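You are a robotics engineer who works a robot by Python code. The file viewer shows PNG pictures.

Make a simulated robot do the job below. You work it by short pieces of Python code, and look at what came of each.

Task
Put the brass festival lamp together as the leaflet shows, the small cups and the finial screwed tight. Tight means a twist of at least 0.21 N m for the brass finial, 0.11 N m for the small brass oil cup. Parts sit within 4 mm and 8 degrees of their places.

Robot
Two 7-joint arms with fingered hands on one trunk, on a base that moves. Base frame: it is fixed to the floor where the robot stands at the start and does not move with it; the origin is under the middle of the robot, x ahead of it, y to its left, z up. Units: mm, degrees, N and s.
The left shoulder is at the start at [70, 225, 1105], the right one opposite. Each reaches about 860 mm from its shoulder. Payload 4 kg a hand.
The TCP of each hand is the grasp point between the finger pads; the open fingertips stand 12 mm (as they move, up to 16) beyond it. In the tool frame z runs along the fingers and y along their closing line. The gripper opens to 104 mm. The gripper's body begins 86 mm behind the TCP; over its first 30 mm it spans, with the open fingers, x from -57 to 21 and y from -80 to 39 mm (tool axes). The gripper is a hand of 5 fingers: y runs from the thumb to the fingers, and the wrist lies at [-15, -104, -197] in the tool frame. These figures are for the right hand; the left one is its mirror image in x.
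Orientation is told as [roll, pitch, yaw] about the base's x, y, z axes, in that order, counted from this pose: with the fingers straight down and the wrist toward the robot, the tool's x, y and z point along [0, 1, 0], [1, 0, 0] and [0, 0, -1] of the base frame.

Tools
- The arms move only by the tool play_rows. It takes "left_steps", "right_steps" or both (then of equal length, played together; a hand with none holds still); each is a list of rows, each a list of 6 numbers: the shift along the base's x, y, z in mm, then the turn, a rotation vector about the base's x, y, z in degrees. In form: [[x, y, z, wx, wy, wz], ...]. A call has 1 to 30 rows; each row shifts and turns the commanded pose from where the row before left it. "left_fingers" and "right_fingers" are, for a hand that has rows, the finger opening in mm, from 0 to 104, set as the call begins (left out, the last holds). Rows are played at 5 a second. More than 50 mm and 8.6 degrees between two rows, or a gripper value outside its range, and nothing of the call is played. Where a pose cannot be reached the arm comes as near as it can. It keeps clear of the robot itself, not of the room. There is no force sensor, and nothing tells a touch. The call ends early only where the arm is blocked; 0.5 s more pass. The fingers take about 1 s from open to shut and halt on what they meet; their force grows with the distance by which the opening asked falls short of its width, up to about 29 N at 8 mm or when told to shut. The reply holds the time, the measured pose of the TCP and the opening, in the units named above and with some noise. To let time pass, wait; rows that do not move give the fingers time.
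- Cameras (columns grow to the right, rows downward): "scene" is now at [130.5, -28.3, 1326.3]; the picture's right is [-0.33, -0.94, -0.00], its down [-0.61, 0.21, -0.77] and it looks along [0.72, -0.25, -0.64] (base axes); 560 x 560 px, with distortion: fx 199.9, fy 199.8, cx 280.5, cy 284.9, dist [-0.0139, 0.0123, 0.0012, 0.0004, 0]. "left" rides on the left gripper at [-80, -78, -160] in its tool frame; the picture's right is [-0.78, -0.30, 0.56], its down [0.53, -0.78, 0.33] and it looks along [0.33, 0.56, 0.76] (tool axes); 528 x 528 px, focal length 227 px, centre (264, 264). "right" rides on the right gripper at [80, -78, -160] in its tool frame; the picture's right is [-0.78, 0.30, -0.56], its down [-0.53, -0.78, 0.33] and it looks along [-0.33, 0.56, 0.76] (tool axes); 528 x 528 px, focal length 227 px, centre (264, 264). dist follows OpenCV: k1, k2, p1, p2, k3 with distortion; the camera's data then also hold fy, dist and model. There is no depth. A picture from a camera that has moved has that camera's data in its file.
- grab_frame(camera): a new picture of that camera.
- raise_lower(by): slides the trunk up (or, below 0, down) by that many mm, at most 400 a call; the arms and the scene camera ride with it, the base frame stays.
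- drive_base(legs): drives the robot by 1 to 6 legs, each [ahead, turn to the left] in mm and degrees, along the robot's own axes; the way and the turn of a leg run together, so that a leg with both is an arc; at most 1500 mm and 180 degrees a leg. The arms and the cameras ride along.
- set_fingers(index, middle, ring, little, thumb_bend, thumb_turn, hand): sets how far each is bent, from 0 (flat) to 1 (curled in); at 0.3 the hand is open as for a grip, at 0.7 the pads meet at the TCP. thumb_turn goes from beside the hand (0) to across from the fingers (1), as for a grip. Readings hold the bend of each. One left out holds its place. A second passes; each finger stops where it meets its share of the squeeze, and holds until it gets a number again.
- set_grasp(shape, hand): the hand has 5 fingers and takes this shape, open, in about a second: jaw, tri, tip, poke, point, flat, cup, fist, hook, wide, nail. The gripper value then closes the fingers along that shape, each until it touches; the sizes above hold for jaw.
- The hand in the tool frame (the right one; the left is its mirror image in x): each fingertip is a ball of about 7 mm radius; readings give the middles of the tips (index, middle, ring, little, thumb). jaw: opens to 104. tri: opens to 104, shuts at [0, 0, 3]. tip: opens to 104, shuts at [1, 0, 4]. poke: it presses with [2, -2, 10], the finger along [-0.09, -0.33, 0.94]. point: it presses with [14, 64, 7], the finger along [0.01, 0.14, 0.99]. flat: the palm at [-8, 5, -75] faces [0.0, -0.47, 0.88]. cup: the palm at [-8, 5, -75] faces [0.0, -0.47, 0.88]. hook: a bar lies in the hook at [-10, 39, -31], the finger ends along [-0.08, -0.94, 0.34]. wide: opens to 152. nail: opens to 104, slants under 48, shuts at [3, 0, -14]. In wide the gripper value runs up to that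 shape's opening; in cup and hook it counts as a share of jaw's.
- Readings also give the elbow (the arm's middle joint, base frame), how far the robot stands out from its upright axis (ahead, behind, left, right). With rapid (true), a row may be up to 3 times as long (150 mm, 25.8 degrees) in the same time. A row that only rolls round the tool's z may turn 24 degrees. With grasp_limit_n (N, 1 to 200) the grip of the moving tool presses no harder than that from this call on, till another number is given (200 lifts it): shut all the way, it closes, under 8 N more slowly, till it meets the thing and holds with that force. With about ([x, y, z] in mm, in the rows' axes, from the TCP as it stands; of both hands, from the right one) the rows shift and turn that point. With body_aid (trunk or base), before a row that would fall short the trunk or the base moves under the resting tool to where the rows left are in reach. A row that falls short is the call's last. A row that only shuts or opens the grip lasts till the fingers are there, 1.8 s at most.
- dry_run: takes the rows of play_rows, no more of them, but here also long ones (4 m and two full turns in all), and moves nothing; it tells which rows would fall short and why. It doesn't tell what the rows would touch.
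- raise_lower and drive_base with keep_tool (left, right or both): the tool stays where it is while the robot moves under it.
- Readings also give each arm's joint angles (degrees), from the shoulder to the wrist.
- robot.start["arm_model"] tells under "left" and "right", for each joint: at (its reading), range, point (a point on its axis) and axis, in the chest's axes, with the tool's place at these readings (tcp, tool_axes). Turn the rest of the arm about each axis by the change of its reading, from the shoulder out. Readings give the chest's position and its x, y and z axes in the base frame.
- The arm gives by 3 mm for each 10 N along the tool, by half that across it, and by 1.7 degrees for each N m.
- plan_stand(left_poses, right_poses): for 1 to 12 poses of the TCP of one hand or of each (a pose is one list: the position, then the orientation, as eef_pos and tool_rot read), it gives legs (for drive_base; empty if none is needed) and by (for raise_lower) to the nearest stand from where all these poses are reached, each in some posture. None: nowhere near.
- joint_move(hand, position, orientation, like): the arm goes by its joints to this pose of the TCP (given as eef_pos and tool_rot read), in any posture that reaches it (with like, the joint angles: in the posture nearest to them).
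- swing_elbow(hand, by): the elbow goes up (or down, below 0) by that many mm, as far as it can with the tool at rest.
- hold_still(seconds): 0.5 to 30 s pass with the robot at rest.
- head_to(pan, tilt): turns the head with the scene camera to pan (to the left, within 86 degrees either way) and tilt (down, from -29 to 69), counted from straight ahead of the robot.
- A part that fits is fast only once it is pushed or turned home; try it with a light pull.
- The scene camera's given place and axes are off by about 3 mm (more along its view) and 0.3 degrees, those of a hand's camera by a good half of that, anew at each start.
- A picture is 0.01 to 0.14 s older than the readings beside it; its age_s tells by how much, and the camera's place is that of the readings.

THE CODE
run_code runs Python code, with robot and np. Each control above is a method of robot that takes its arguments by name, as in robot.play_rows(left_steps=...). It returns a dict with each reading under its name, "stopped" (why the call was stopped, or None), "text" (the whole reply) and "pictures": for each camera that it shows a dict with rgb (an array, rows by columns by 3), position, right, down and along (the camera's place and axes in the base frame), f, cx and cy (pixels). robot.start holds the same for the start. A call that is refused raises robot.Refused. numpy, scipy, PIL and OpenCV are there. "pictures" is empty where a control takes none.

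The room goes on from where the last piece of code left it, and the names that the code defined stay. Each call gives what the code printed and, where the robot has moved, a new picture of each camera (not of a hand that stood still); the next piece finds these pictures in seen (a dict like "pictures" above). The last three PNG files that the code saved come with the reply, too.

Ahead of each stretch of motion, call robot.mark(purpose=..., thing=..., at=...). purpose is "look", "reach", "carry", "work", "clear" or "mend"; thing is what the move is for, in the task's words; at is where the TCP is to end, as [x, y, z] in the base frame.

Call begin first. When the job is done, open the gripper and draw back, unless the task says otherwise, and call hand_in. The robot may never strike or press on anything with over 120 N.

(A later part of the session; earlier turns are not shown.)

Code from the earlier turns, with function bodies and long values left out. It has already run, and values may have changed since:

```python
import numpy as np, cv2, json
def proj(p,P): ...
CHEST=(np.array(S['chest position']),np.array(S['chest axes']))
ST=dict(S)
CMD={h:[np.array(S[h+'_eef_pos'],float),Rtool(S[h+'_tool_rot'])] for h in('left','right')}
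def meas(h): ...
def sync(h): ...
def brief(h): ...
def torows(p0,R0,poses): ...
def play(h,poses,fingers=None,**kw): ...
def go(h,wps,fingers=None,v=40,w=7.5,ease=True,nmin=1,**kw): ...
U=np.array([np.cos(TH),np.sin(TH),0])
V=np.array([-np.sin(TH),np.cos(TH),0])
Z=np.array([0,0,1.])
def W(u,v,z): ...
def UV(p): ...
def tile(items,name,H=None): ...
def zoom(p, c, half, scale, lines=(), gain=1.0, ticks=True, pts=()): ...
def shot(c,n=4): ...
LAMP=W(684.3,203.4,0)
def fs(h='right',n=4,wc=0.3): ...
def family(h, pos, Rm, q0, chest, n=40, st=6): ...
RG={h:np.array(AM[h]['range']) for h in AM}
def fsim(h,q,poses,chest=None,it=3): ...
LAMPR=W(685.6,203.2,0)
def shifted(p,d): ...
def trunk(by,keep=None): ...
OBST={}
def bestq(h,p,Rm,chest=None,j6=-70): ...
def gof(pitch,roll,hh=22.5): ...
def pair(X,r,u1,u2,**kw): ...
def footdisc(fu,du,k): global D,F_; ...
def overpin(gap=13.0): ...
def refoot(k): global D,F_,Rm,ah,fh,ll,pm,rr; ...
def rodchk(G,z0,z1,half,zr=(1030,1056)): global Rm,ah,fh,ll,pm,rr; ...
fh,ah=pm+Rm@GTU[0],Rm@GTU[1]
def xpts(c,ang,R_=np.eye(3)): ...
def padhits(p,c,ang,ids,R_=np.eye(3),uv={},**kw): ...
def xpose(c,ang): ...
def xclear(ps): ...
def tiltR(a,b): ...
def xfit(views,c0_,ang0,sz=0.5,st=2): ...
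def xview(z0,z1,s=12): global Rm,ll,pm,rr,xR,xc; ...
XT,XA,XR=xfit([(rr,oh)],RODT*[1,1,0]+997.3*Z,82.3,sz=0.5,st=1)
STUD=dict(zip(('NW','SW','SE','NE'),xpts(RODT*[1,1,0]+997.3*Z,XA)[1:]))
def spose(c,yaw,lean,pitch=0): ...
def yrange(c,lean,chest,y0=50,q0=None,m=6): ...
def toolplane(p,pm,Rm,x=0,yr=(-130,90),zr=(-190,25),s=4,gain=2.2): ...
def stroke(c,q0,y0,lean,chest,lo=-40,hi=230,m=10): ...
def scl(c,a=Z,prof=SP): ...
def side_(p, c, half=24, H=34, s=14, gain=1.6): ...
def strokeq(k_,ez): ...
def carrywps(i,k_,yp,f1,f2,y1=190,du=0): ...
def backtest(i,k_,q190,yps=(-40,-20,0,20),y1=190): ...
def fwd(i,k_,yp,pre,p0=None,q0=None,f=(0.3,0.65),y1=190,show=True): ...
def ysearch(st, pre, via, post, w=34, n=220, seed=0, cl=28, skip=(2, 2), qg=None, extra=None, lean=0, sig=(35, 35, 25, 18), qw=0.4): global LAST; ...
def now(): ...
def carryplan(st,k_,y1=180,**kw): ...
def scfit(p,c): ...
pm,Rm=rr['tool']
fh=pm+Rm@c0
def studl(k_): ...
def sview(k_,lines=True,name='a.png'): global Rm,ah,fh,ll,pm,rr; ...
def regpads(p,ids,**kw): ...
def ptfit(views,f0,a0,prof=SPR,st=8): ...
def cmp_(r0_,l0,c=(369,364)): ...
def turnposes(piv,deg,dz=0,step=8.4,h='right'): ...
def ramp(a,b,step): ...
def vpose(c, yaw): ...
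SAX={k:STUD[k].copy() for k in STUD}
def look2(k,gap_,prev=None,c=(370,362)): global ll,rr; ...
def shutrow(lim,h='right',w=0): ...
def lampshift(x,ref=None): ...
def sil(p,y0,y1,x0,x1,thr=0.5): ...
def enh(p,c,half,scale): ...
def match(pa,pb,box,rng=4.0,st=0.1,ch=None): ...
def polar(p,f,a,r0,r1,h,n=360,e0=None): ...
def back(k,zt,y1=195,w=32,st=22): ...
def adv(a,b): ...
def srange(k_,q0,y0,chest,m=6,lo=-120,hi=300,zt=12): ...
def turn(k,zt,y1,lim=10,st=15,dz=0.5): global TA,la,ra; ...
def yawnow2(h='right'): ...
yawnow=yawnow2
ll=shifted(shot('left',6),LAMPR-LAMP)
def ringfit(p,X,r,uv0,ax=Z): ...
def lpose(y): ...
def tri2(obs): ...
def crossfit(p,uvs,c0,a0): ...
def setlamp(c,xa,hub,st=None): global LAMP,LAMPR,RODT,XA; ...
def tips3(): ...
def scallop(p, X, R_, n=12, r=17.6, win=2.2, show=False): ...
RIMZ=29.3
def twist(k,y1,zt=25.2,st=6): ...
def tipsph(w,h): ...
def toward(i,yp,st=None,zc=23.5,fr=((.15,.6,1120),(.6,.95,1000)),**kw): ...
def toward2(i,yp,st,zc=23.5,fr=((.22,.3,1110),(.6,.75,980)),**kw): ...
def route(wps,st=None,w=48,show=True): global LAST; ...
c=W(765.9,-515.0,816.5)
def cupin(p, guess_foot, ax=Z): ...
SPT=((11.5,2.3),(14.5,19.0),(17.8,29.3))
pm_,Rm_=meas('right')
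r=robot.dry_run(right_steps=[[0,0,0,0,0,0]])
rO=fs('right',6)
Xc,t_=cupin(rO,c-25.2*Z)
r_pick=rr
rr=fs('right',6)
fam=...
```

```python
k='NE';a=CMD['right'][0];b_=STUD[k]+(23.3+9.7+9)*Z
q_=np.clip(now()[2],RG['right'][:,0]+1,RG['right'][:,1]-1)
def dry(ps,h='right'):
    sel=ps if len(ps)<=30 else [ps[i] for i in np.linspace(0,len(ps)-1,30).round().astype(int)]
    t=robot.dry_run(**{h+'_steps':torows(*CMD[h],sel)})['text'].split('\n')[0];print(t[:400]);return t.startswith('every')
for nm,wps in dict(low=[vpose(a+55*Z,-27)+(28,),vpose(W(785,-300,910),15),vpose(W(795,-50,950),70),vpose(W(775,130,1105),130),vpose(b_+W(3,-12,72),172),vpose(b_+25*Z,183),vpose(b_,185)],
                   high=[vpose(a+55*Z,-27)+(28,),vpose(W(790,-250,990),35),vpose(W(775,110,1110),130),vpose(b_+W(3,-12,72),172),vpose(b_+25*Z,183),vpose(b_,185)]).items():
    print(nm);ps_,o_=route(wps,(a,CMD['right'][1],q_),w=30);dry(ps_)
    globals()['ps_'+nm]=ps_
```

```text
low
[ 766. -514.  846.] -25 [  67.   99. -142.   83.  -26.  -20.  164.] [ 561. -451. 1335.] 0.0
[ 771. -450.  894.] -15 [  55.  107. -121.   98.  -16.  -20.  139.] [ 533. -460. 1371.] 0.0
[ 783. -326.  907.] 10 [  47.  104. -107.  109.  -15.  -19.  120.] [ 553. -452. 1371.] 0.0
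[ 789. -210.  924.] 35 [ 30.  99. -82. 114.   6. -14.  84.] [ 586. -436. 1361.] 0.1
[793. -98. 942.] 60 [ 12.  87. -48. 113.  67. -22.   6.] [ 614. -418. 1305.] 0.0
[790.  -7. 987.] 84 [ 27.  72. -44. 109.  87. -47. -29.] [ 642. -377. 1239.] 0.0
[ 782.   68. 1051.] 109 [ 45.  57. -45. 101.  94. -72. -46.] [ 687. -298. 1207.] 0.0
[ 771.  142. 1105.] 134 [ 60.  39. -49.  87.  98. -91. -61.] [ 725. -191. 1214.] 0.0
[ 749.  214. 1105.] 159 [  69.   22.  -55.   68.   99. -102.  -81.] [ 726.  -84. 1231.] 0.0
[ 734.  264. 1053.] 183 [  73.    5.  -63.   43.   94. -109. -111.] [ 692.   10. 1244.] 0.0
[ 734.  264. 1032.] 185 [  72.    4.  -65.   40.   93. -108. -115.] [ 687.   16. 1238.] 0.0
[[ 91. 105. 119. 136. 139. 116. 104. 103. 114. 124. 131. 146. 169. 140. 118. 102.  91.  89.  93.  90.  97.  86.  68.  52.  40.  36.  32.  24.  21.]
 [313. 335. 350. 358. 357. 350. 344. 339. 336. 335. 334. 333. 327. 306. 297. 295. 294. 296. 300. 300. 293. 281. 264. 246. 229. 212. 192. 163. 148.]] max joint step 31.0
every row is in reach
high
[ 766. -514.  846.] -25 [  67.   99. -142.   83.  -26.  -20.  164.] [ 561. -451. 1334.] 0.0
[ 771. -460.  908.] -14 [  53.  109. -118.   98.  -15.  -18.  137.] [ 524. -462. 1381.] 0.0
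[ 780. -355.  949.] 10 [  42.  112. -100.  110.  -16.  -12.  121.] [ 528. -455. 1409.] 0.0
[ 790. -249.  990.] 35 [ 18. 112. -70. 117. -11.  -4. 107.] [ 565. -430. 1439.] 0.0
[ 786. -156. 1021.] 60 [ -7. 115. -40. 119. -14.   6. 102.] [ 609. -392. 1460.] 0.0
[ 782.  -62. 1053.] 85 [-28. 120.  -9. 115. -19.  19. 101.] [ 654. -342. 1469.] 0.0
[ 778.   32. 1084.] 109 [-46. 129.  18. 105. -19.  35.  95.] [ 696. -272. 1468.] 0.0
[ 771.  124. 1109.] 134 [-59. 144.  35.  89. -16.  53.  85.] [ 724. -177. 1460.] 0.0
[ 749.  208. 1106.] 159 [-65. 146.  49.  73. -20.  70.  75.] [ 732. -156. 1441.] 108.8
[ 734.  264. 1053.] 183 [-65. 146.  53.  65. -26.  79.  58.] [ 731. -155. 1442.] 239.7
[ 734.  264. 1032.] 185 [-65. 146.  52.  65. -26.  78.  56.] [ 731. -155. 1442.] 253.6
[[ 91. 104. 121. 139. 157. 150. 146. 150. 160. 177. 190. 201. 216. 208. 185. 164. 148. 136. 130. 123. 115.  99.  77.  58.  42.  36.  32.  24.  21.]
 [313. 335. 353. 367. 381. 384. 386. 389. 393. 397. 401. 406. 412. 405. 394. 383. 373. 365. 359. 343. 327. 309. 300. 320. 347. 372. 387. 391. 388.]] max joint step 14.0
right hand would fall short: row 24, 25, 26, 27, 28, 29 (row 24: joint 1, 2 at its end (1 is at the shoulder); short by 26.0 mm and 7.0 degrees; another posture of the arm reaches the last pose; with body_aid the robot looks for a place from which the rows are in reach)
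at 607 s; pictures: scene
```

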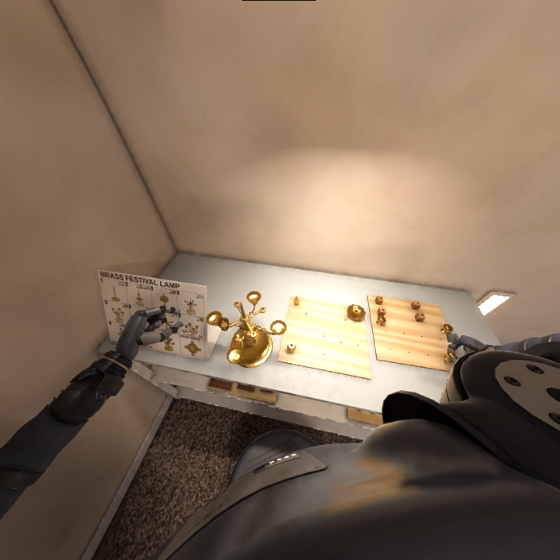

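```python
wps=[vpose(a+55*Z,-27)+(28,),vpose(W(785,-300,900),15),vpose(W(795,-150,905),48)+(28,),vpose(W(795,-40,935),72)+(26,),vpose(W(775,130,1105),130),vpose(b_+W(3,-12,72),172),vpose(b_+25*Z,183),vpose(b_,185)+(15,)]
ps_,o_=route(wps,(a,CMD['right'][1],q_),w=30)
n1=len(ps_)-10
print(UV(ps_[n1-1][0]))
if dry(ps_[:n1]) and dry(ps_):
    play('right',ps_[:n1]);brief('right');print(ST['right_elbow'])
    o2=fsim('right',now()[2],ps_[n1:]);print(o2[-1][0].round(),o2[-1][2])
    if not ST['stopped'] and np.linalg.norm(meas('right')[0]-CMD['right'][0])<5 and o2[-1][2]<1 and ST['right_joint angles'][5]<-40 and dry(ps_[n1:]):
        play('right',ps_[n1:]);brief('right');print(ST['right_elbow'])
```

```text
[ 766. -514.  846.] -25 [  67.   99. -142.   83.  -26.  -20.  164.] [ 561. -451. 1335.] 0.0
[ 771. -450.  891.] -15 [  56.  106. -122.   98.  -16.  -20.  139.] [ 534. -460. 1369.] 0.0
[ 783. -326.  898.] 10 [  50.  103. -110.  108.  -17.  -20.  122.] [ 557. -451. 1364.] 0.0
[ 789. -234.  902.] 30 [ 41.  97. -96. 110.  -6. -15.  98.] [ 584. -438. 1349.] 0.0
[ 795. -150.  905.] 48 [ 32.  90. -78. 110.  35. -13.  44.] [ 610. -422. 1318.] 0.0
[795. -75. 925.] 64 [ 40.  83. -76. 109.  71. -22.  -1.] [ 631. -402. 1290.] 0.0
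[790.  -1. 974.] 85 [ 50.  74. -73. 107.  92. -39. -30.] [ 661. -368. 1269.] 0.0
[ 782.   71. 1046.] 110 [ 61.  61. -68. 100. 103. -62. -48.] [ 702. -304. 1257.] 0.0
[ 771.  144. 1105.] 135 [ 72.  44. -68.  86. 109. -81. -64.] [ 738. -204. 1263.] 0.0
[ 748.  216. 1105.] 160 [ 76.  25. -71.  67. 110. -94. -84.] [ 738.  -93. 1268.] 0.0
[ 734.  264. 1055.] 183 [  77.    7.  -76.   43.  106. -104. -112.] [ 701.    6. 1265.] 0.0
[ 734.  264. 1032.] 185 [  76.    5.  -77.   40.  105. -104. -116.] [ 695.   13. 1257.] 0.1
[[ 91. 104. 118. 134. 136. 111.  97.  93.  97. 107. 106. 107. 115. 131. 150. 153. 130. 110.  94.  84.  82.  88.  87.  97.  84.  66.  50.  39.  36.  31.  25.  21.  21.]
 [313. 335. 349. 356. 353. 345. 336. 330. 324. 319. 314. 310. 306. 309. 313. 304. 291. 285. 286. 288. 293. 300. 301. 296. 285. 268. 253. 239. 224. 201. 173. 162. 156.]] max joint step 23.0
[ 779.    95.6 1070.6]
every row is in reach
every row is in reach
right t 612.6 pos [782.9, -63.4, 1071.9] rot [-0.2, -0.1, 106.6] w 27.0 q [64.6, 55.3, -66.1, 96.0, 104.9, -69.7, -52.8] err [0.8 2.3 1.3] [ 0.2 -0.2  0.1] stopped None
[648.1, -410.0, 1248.4]
[  76.    5.  -76.   39.  104. -104. -116.] 0.08433453284211284
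every row is in reach
right t 615.6 pos [772.1, 110.4, 1031.2] rot [-0.2, -0.1, 173.2] w 27.9 q [74.9, 4.4, -74.4, 38.9, 102.4, -104.7, -116.0] err [-0.3  2.  -1.1] [ 0.2  0.1 -0. ] stopped None
[680.3, -126.7, 1252.3]
at 616 s; pictures: scene, right
```

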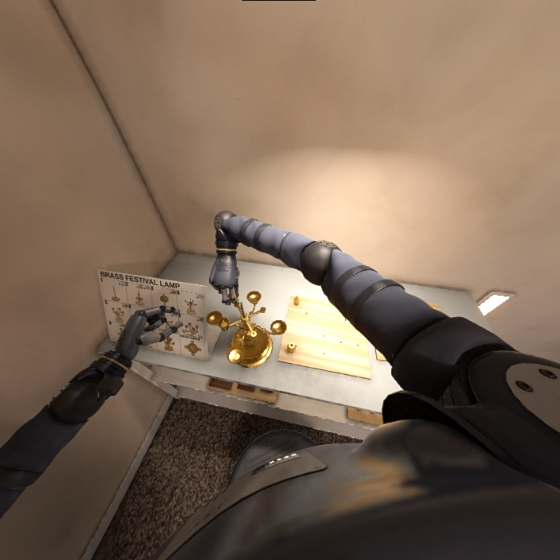

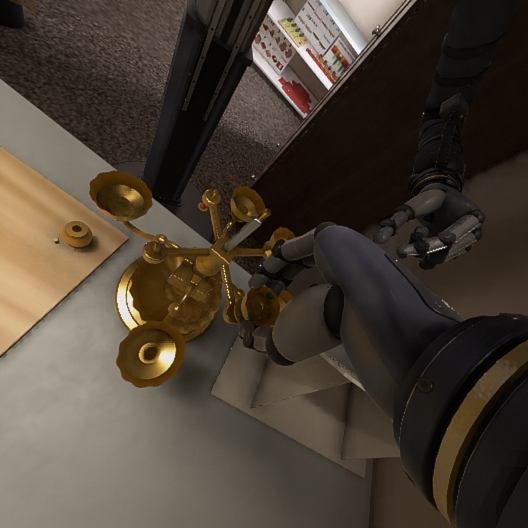

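```python
GS=(np.array([-0.4,0.0,23.3]),np.array([0,0,-1.]))
SPT=((12.3,1.5),(14.5,19.0),(17.8,29.3))
def sview(k_,lines=True,name='a.png',hl=30):
    global rr,ll,pm,Rm,fh,ah
    rr=fs('right',6);ll=shifted(shot('left',8),LAMPR-LAMP);pm,Rm=rr['tool'];fh,ah=pm+Rm@GS[0],Rm@GS[1];print('foot-pad (model)',UV(fh-STUD[k_]),tips3().tolist(),'t',ST['t'])
    ln=scl(fh,ah,SPT)+studl(k_) if lines else []
    tile([zoom(rr,(250,307),(40,34),11,gain=1.7,lines=ln),zoom(ll,(fh+STUD[k_])/2+10*Z,(hl,hl),750/2/hl,gain=1.5,lines=ln)],name)
sview('NE');sview('NE',False,'b.png')
print('in-hand shift',match(r_pick,rr,(246,290,276,320),3))
St,Lc,Xa=crossfit(rr,{'SE':proj(rr,STUD['SE']),'SW':proj(rr,STUD['SW'])},LAMPR,XA);print(UV(St['NE']-STUD['NE']))
```

```text
foot-pad (model) [-0.5  1.5 18.2] [[9.3, 19.0, 2.7], [-9.8, 19.8, 3.8], [0.8, -22.5, 3.4]] t 615.6
foot-pad (model) [-0.5  1.5 18.2] [[9.3, 19.0, 2.7], [-9.8, 19.8, 3.8], [0.8, -22.5, 3.4]] t 615.6
in-hand shift ([0.44, 0.69], 0.378)
res [-0.1  0.1  0.2 -0.2] centre [683.4 220.    0. ] ang 87.06960624764287
[-1.1  0.6  0. ]
at 616 s; pictures: a.png, b.png
```

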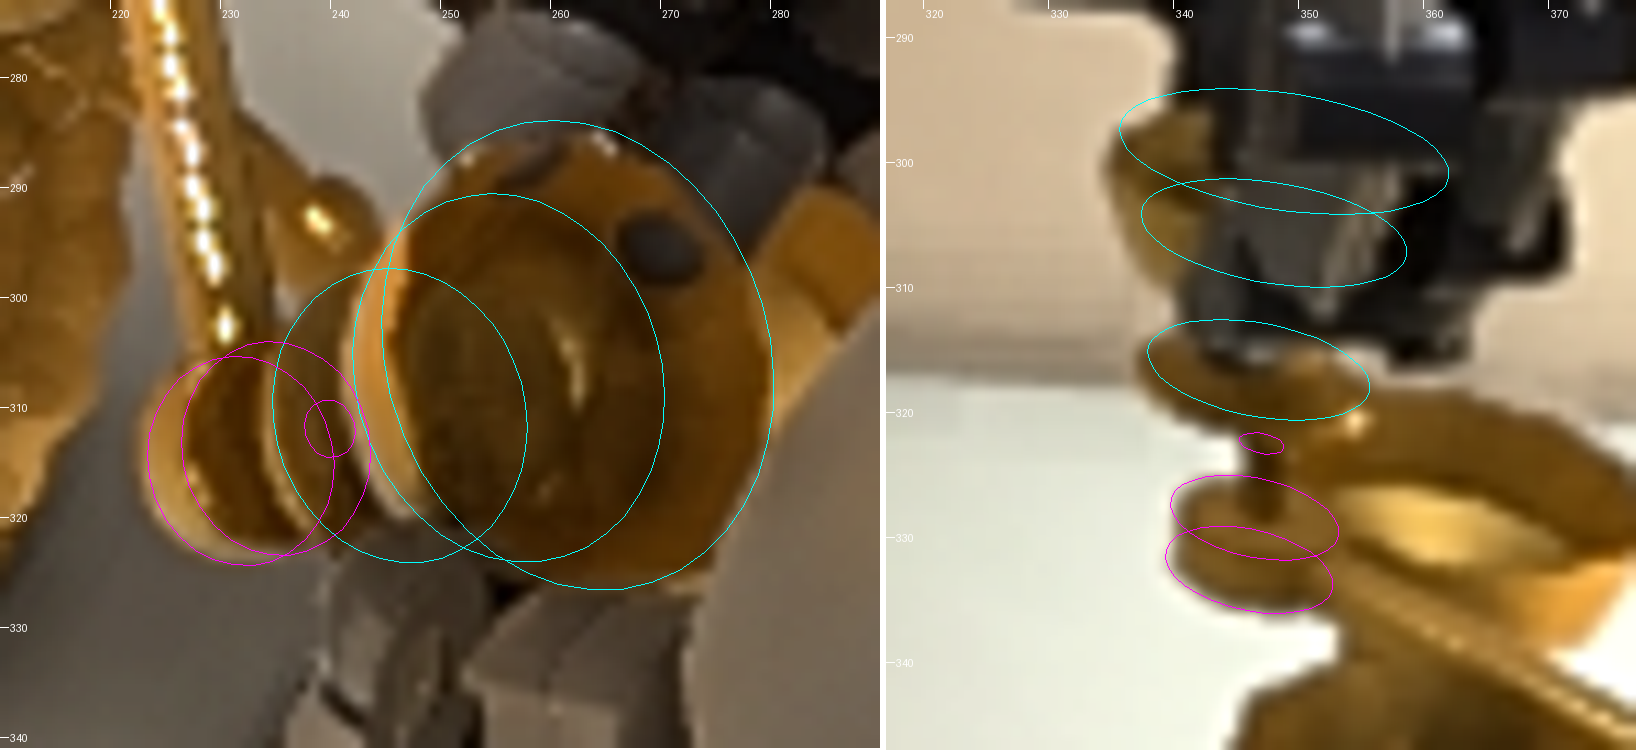

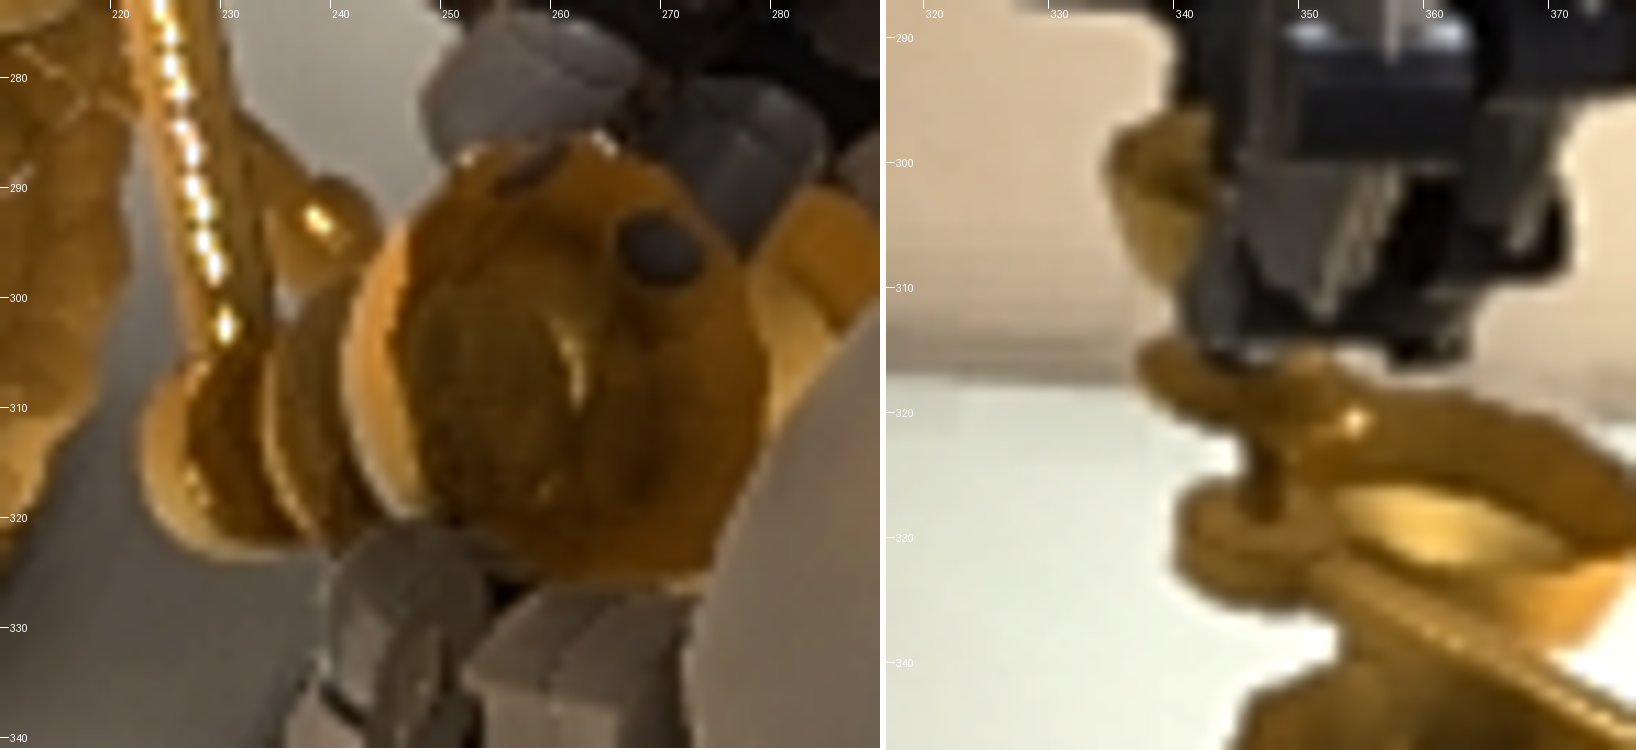

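```python
p,R_=CMD['right']
go('right',[(p+0.5*U-2.2*V-4*Z,R_)],v=2.5,ease=False)
sview('NE',hl=22);sview('NE',False,'b.png',hl=22)
```

```text
right t 616.3 pos [772.2, 107.3, 1027.8] rot [-0.1, -0.1, 173.1] w 27.9 q [75.2, 5.0, -76.6, 39.2, 104.3, -103.7, -116.3] err [-0.2  1.2 -0.5] [ 0.1  0.1 -0.1] stopped None
foot-pad (model) [ 0.1 -1.2 14.9] [[9.3, 19.0, 2.7], [-9.8, 19.8, 3.8], [0.8, -22.5, 3.4]] t 616.3
foot-pad (model) [ 0.1 -1.2 14.9] [[9.3, 19.0, 2.7], [-9.8, 19.8, 3.8], [0.8, -22.5, 3.4]] t 616.3
at 616 s; pictures: scene, right, a.png, b.png
```

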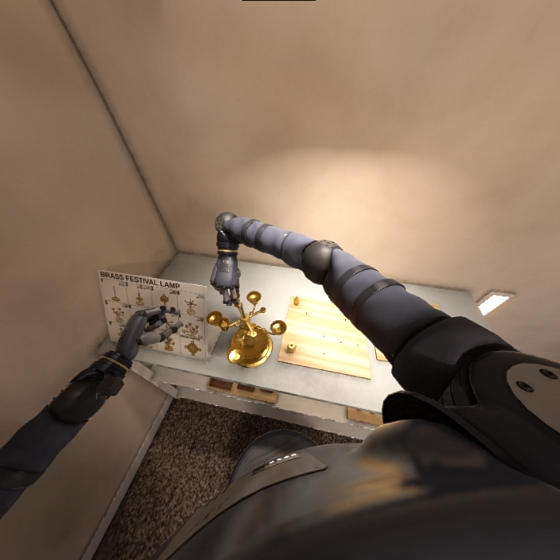

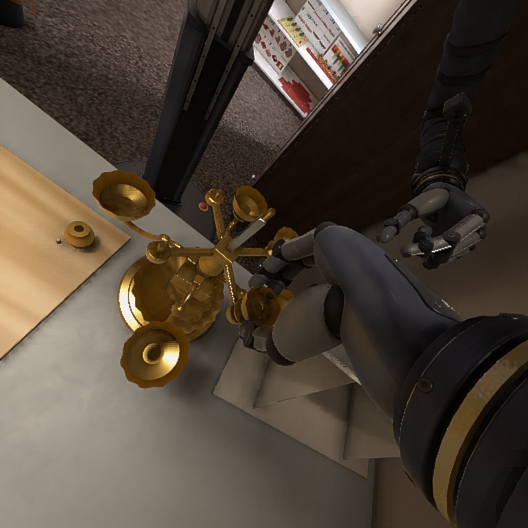

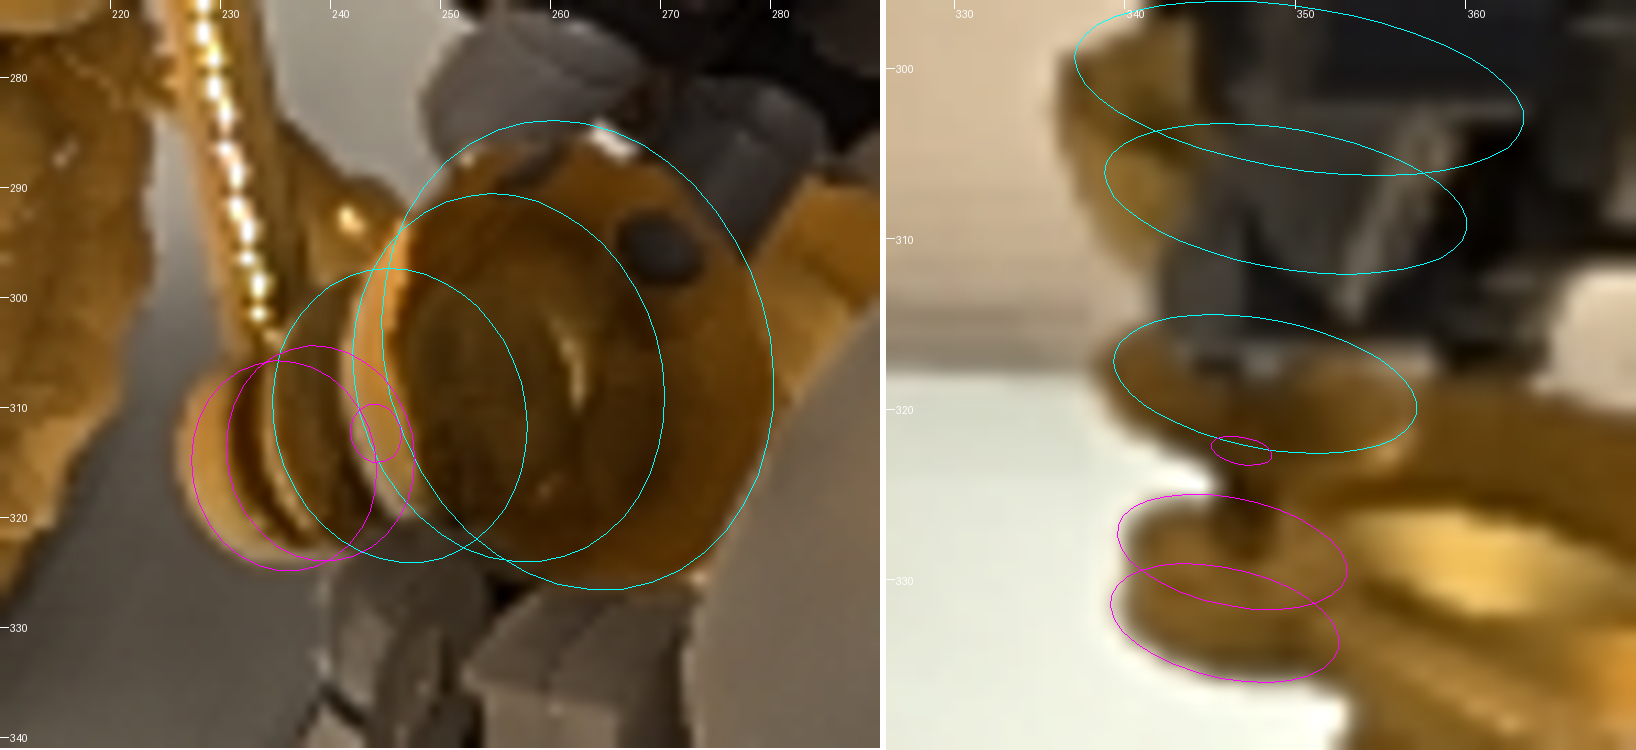

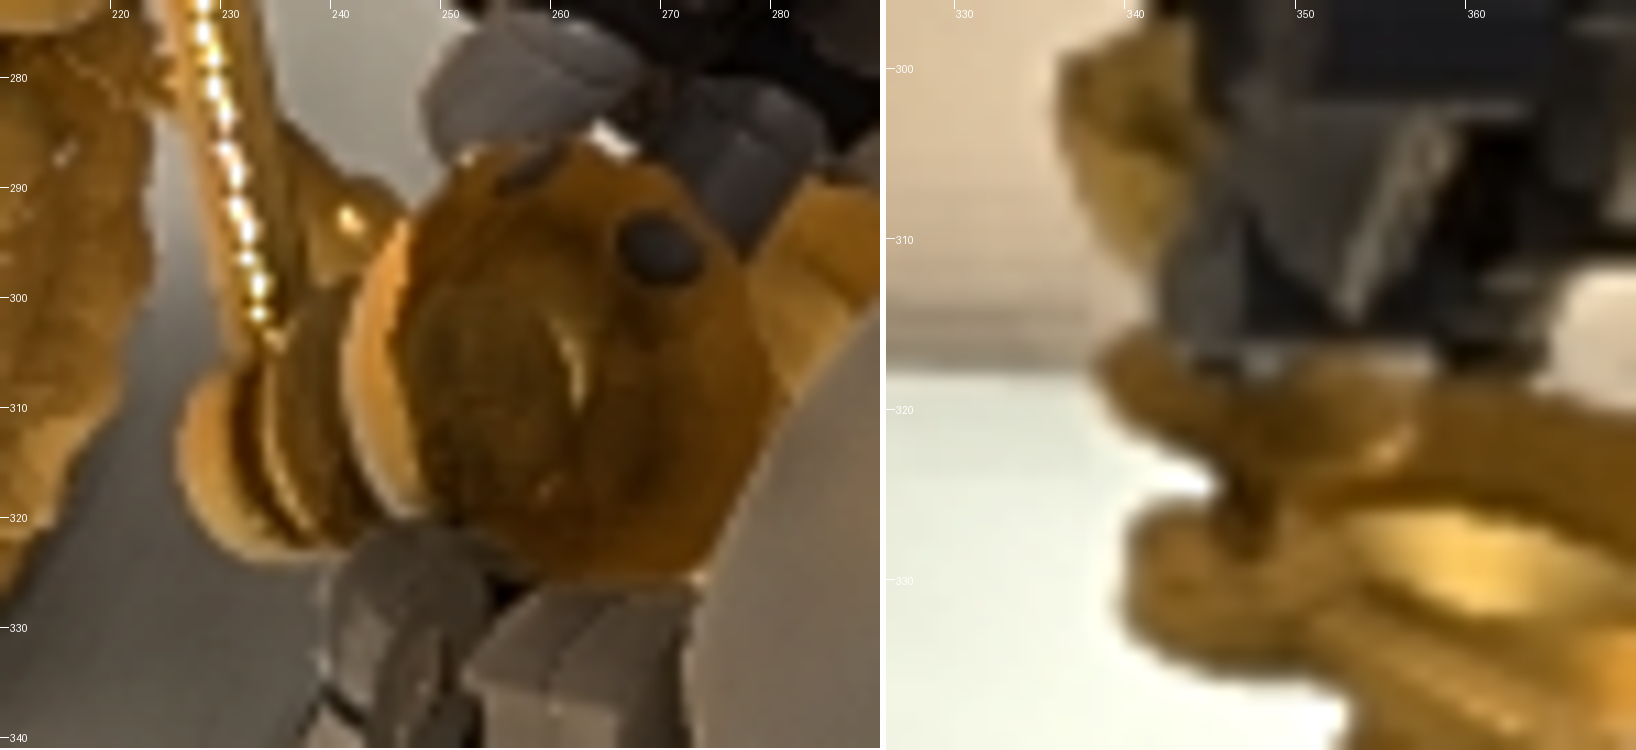

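```python
r0_=rr;l0=ll
p,R_=CMD['right']
go('right',[(p+0.6*U-0.1*V-1.5*Z,R_),(p+0.6*U-0.1*V-8.5*Z,R_)],v=2.0,ease=False)
sview('NE',hl=22)
print('in-hand',match(r0_,rr,(246,290,276,320),3),'pad',match(l0,ll,(337,330,350,338),3),'SE pad',match(l0,ll,(405,327,426,345),3),'cup',match(l0,ll,(333,297,342,312),8))
tile([zoom(l0,(348,320),(20,22),14,gain=1.6),zoom(ll,(348,320),(20,22),14,gain=1.6),zoom(rr,(252,307),(32,25),12,gain=1.9)],'b.png')
```

```text
right t 617.5 pos [774.0, 106.6, 1021.0] rot [-0.1, -0.1, 173.2] w 27.6 q [74.6, 4.6, -76.6, 38.2, 103.8, -103.3, -117.2] err [1.  0.7 1.2] [ 0.1  0.1 -0. ] stopped None
foot-pad (model) [ 0.5 -1.4  7. ] [[9.3, 19.0, 2.7], [-9.8, 19.8, 3.8], [0.0, -21.0, 2.6]] t 617.5
in-hand ([0.56, 0.31], 0.879) pad ([0.19, -0.12], 0.99) SE pad ([0.19, 0.06], 0.99) cup ([-0.5, 4.81], 0.974)
at 618 s; pictures: scene, right, a.png, b.png
```

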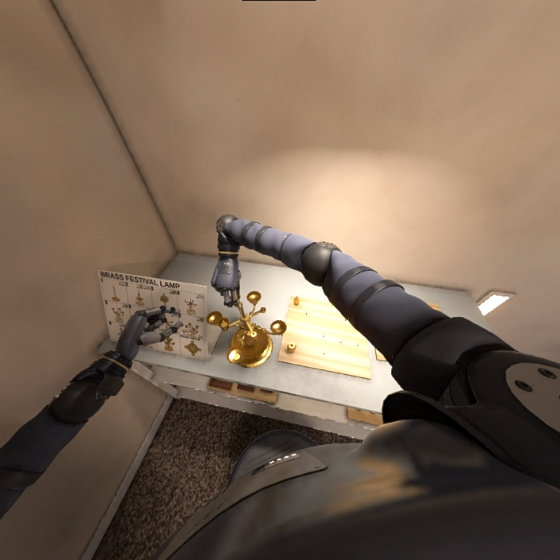

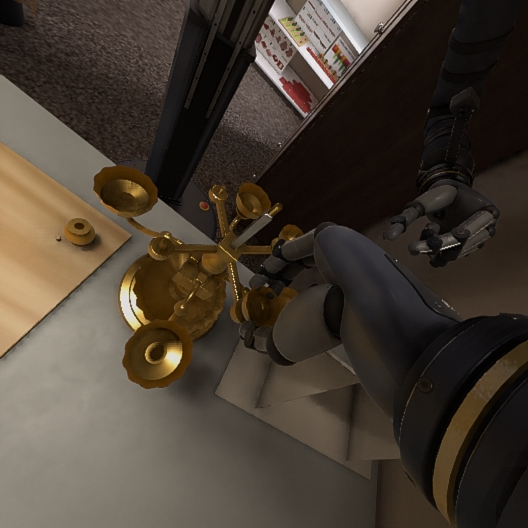

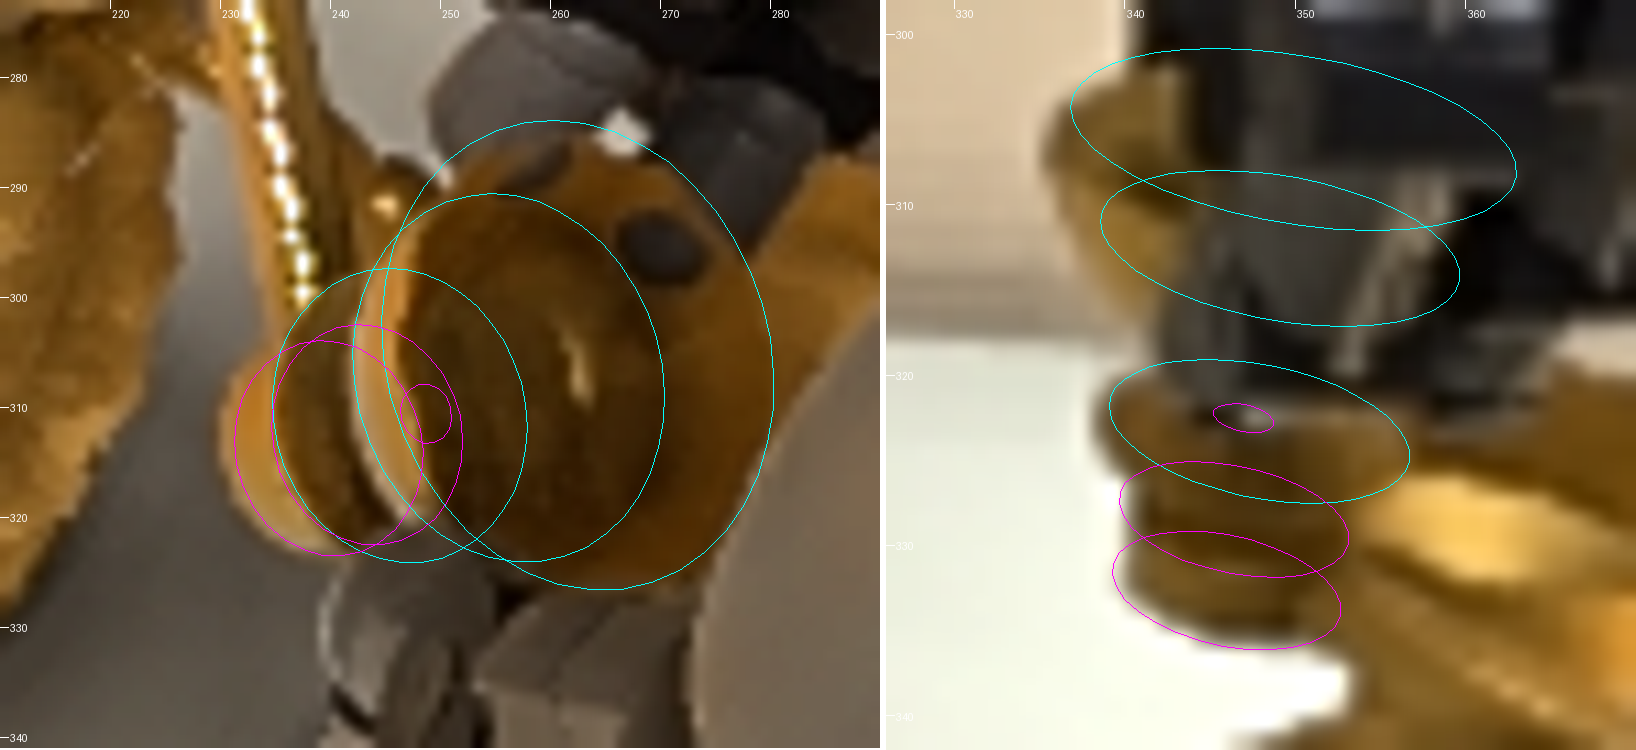

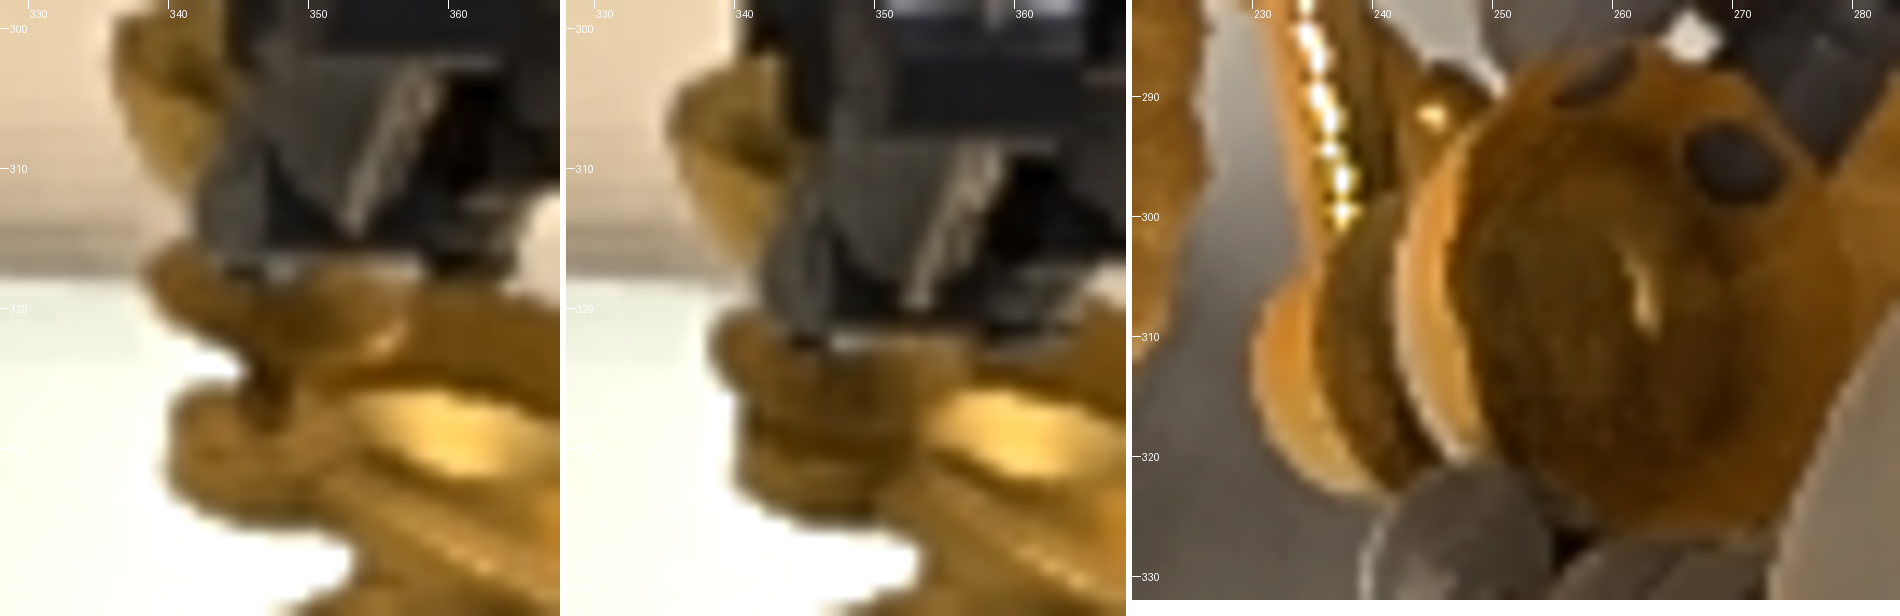

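```python
r1_=rr;l1=ll
p,R_=CMD['right']
go('right',[(p+0.3*V-3.8*Z,R_)],v=1.3,ease=False)
sview('NE',hl=22)
print('in-hand',match(r1_,rr,(246,290,276,320),3),'pad',match(l1,ll,(337,331,350,338),3),'SE pad',match(l1,ll,(405,327,426,345),3),'SW',match(l1,ll,(440,376,458,398),3),'cup',match(l1,ll,(333,302,342,317),8))
tile([zoom(l1,(348,320),(20,22),14,gain=1.6),zoom(ll,(348,320),(20,22),14,gain=1.6),zoom(rr,(252,307),(32,25),12,gain=1.9)],'b.png')
```

```text
right t 618.4 pos [773.5, 106.6, 1017.2] rot [-0.1, -0.1, 173.2] w 27.6 q [74.4, 4.4, -76.7, 37.7, 103.6, -103.2, -117.6] err [0.5 0.4 1.2] [ 0.1  0.1 -0. ] stopped None
foot-pad (model) [ 0.5 -1.3  3.7] [[9.3, 19.0, 2.7], [-10.1, 21.2, 4.2], [0.0, -21.0, 2.6]] t 618.4
in-hand ([0.56, -0.62], 0.927) pad ([-0.56, 0.31], 0.988) SE pad ([-1.06, -0.44], 0.979) SW ([-0.06, -0.75], 0.983) cup ([0.19, 1.44], 0.977)
at 618 s; pictures: scene, right, a.png, b.png
```

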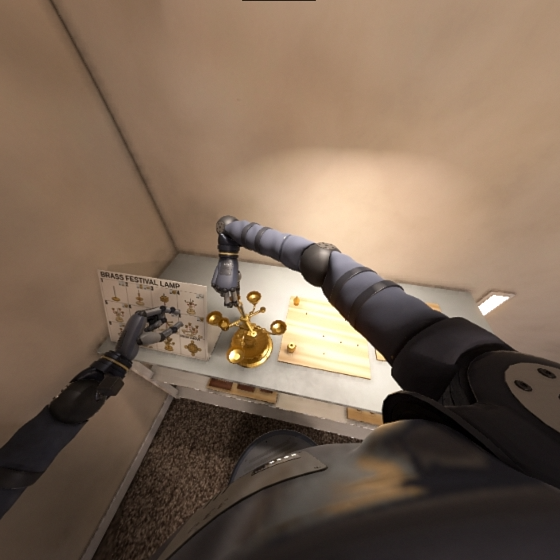

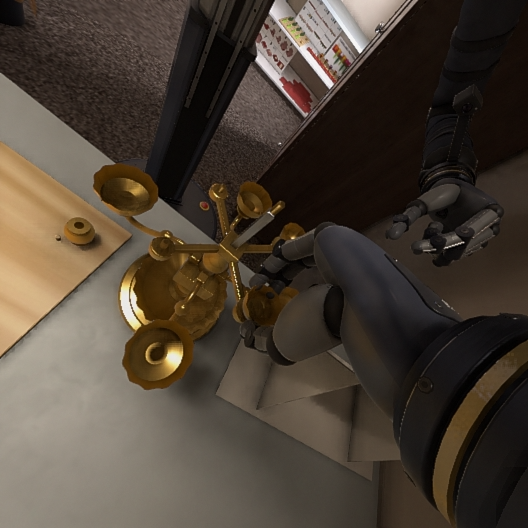

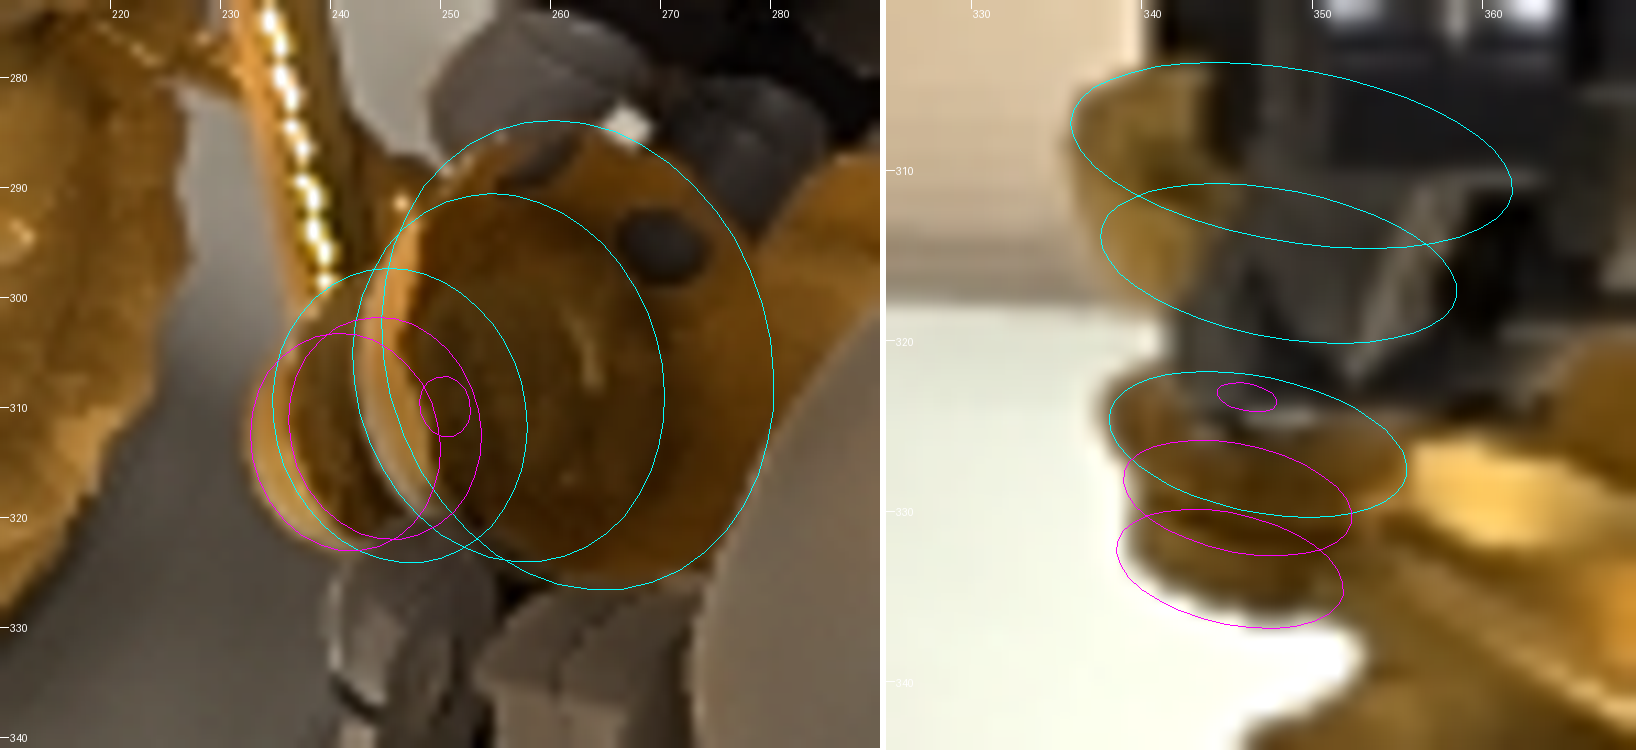

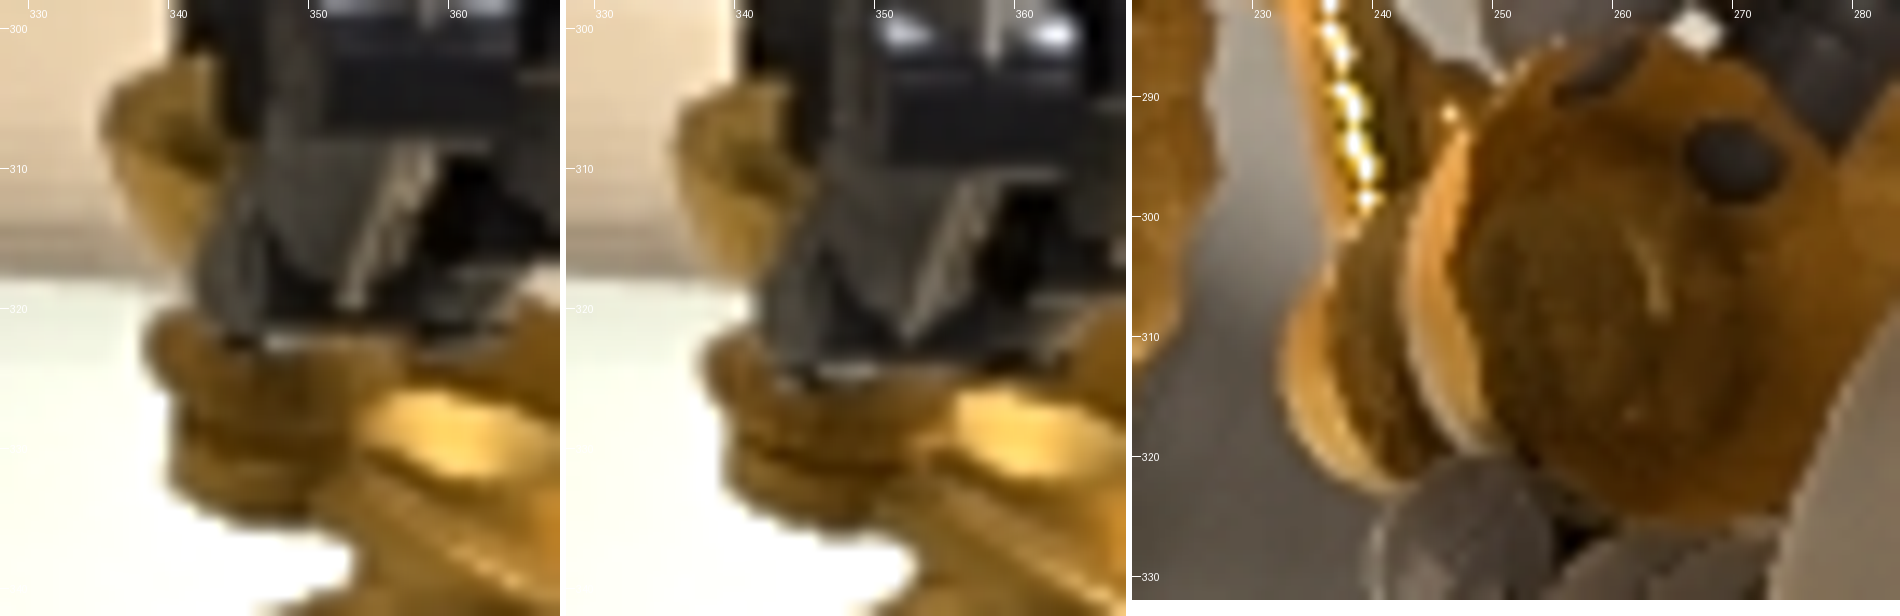

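```python
k='NE';p,R_=CMD['right'];SAX[k]=(p+R_@np.array([-0.4,0,0]))*[1,1,0]+np.array([0.3,0.3,990.3]);print(UV(SAX[k]-STUD[k]),p[2]-990.3)
def gapview(k,name='b.png'):
    global rr,ll
    rr=fs('right',6);ll=shifted(shot('left',8),LAMPR-LAMP);X=SAX[k]+(RIMZ+1)*Z
    print('  t',ST['t'],'tips',tips3().tolist(),'w',ST['right_width'],'in-hand phase',scallop(rr,X,rr['tool'][1]),'tcp',UV(meas('right')[0]-SAX[k]))
def stroke1(k,y1,z0,z1,st=15):
    y0=yawnow();ys=ramp(y0,y1,st);ps=[vpose(SAX[k]+(z0+(z1-z0)*(y0-y)/(y0-y1))*Z,y) for y in ys]
    if not dry(ps):return False
    robot.mark(purpose='work',thing='small brass oil cup',at=ps[-1][0].round().tolist())
    play('right',ps);return not ST['stopped']
gapview(k);r2_=rr;l2=ll;zt=p[2]-990.3
stroke1(k,2,zt,zt-0.2,14);brief('right')
gapview(k);HIST=[(rr,ll)]
print('pad',match(l0,ll,(337,331,350,338),3),'SE pad',match(l0,ll,(405,327,426,345),3),'SW',match(l0,ll,(440,376,458,398),3),'cupL',match(l0,ll,(283,345,326,392)))
tile([zoom(l2,(348,320),(18,22),12,gain=1.6),zoom(ll,(348,320),(18,22),12,gain=1.6),zoom(r2_,(255,307),(28,26),10,gain=1.9),zoom(rr,(255,307),(28,26),10,gain=1.9)],'b.png')
```

```text
[ 1.3 -1.2  0. ] 25.700000000000045
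  t 618.4 tips [[9.3, 19.0, 2.7], [-10.1, 21.2, 4.2], [0.0, -21.0, 2.6]] w 27.6 in-hand phase (np.float64(2.8), np.float64(0.1)) tcp [ 0.2 -0.3 26.9]
every row is in reach
right t 621.9 pos [773.7, 108.1, 1016.1] rot [0.1, -0.2, -10.0] w 27.6 q [59.0, 14.9, -72.5, 93.9, 22.7, -105.1, 94.3] err [0.3 1.2 0.3] [ 0.1 -0.2 -0.2] stopped None
  t 621.9 tips [[7.8, 18.9, 3.5], [-9.1, 20.5, 2.5], [0.0, -21.0, 2.6]] w 27.6 in-hand phase (np.float64(28.2), np.float64(0.37)) tcp [ 0.1  1.3 25.8]
pad ([1.56, -0.5], 0.985) SE pad ([1.94, 0.69], 0.935) SW ([-0.69, 0.62], 0.877) cupL ([0.5, -0.25], 0.858)
at 622 s; pictures: scene, right
```

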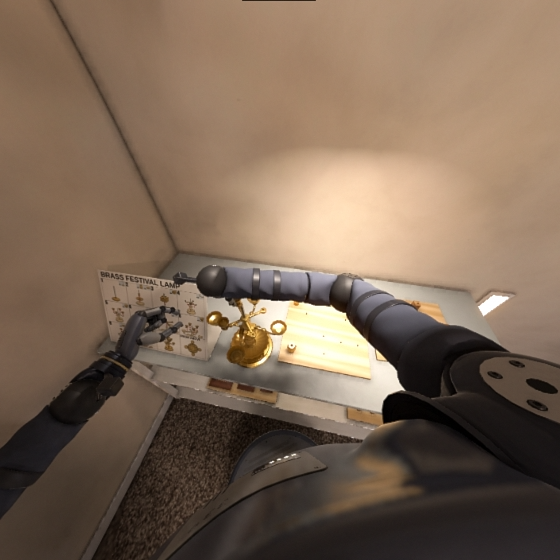

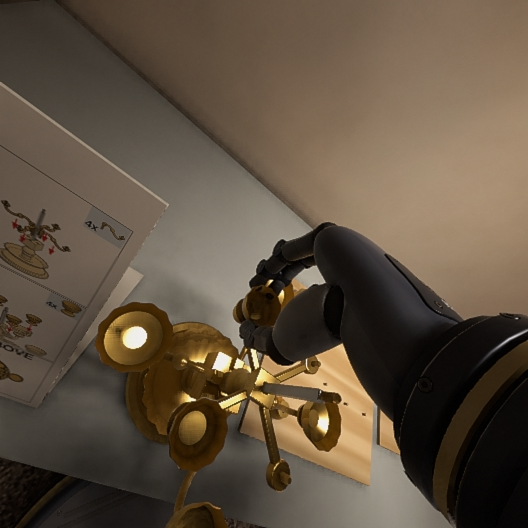

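```python
tile([zoom(l2,(348,320),(18,22),11,gain=1.6),zoom(ll,(348,320),(18,22),11,gain=1.6),zoom(r2_,(255,307),(28,26),9,gain=1.9),zoom(rr,(255,307),(28,26),9,gain=1.9)],'b.png')
print(np.arange(318,338)*1.0)
for x in (l0,l1,l2,ll):print(sil(x,318,338,331,350))
```

```text
[318. 319. 320. 321. 322. 323. 324. 325. 326. 327. 328. 329. 330. 331. 332. 333. 334. 335. 336. 337.]
[338.4 339.1 339.7 341.2 343.  344.9 345.4 343.2 340.9 340.3 340.2 340.2 340.1 339.9 340.1 340.9 342.3 344.2 346.7   nan]
[341.4 341.4 339.4 338.5 338.3 338.4 338.9 339.5 340.4 340.4 340.3 340.3 340.3 340.1 340.2 341.2 342.6 344.4 347.8   nan]
[340.9 341.5 341.5 340.3 338.4 337.8 337.7 338.1 338.5 339.3 339.7 339.7 339.5 339.4 339.5 340.4 341.6 343.7 346.    nan]
[342.2 343.3 343.  340.8 339.9 339.6 339.8 340.1 340.8 341.4 341.3 341.3 341.3 341.4 342.  343.1 344.6 346.9   nan   nan]
at 622 s; pictures: b.png
```

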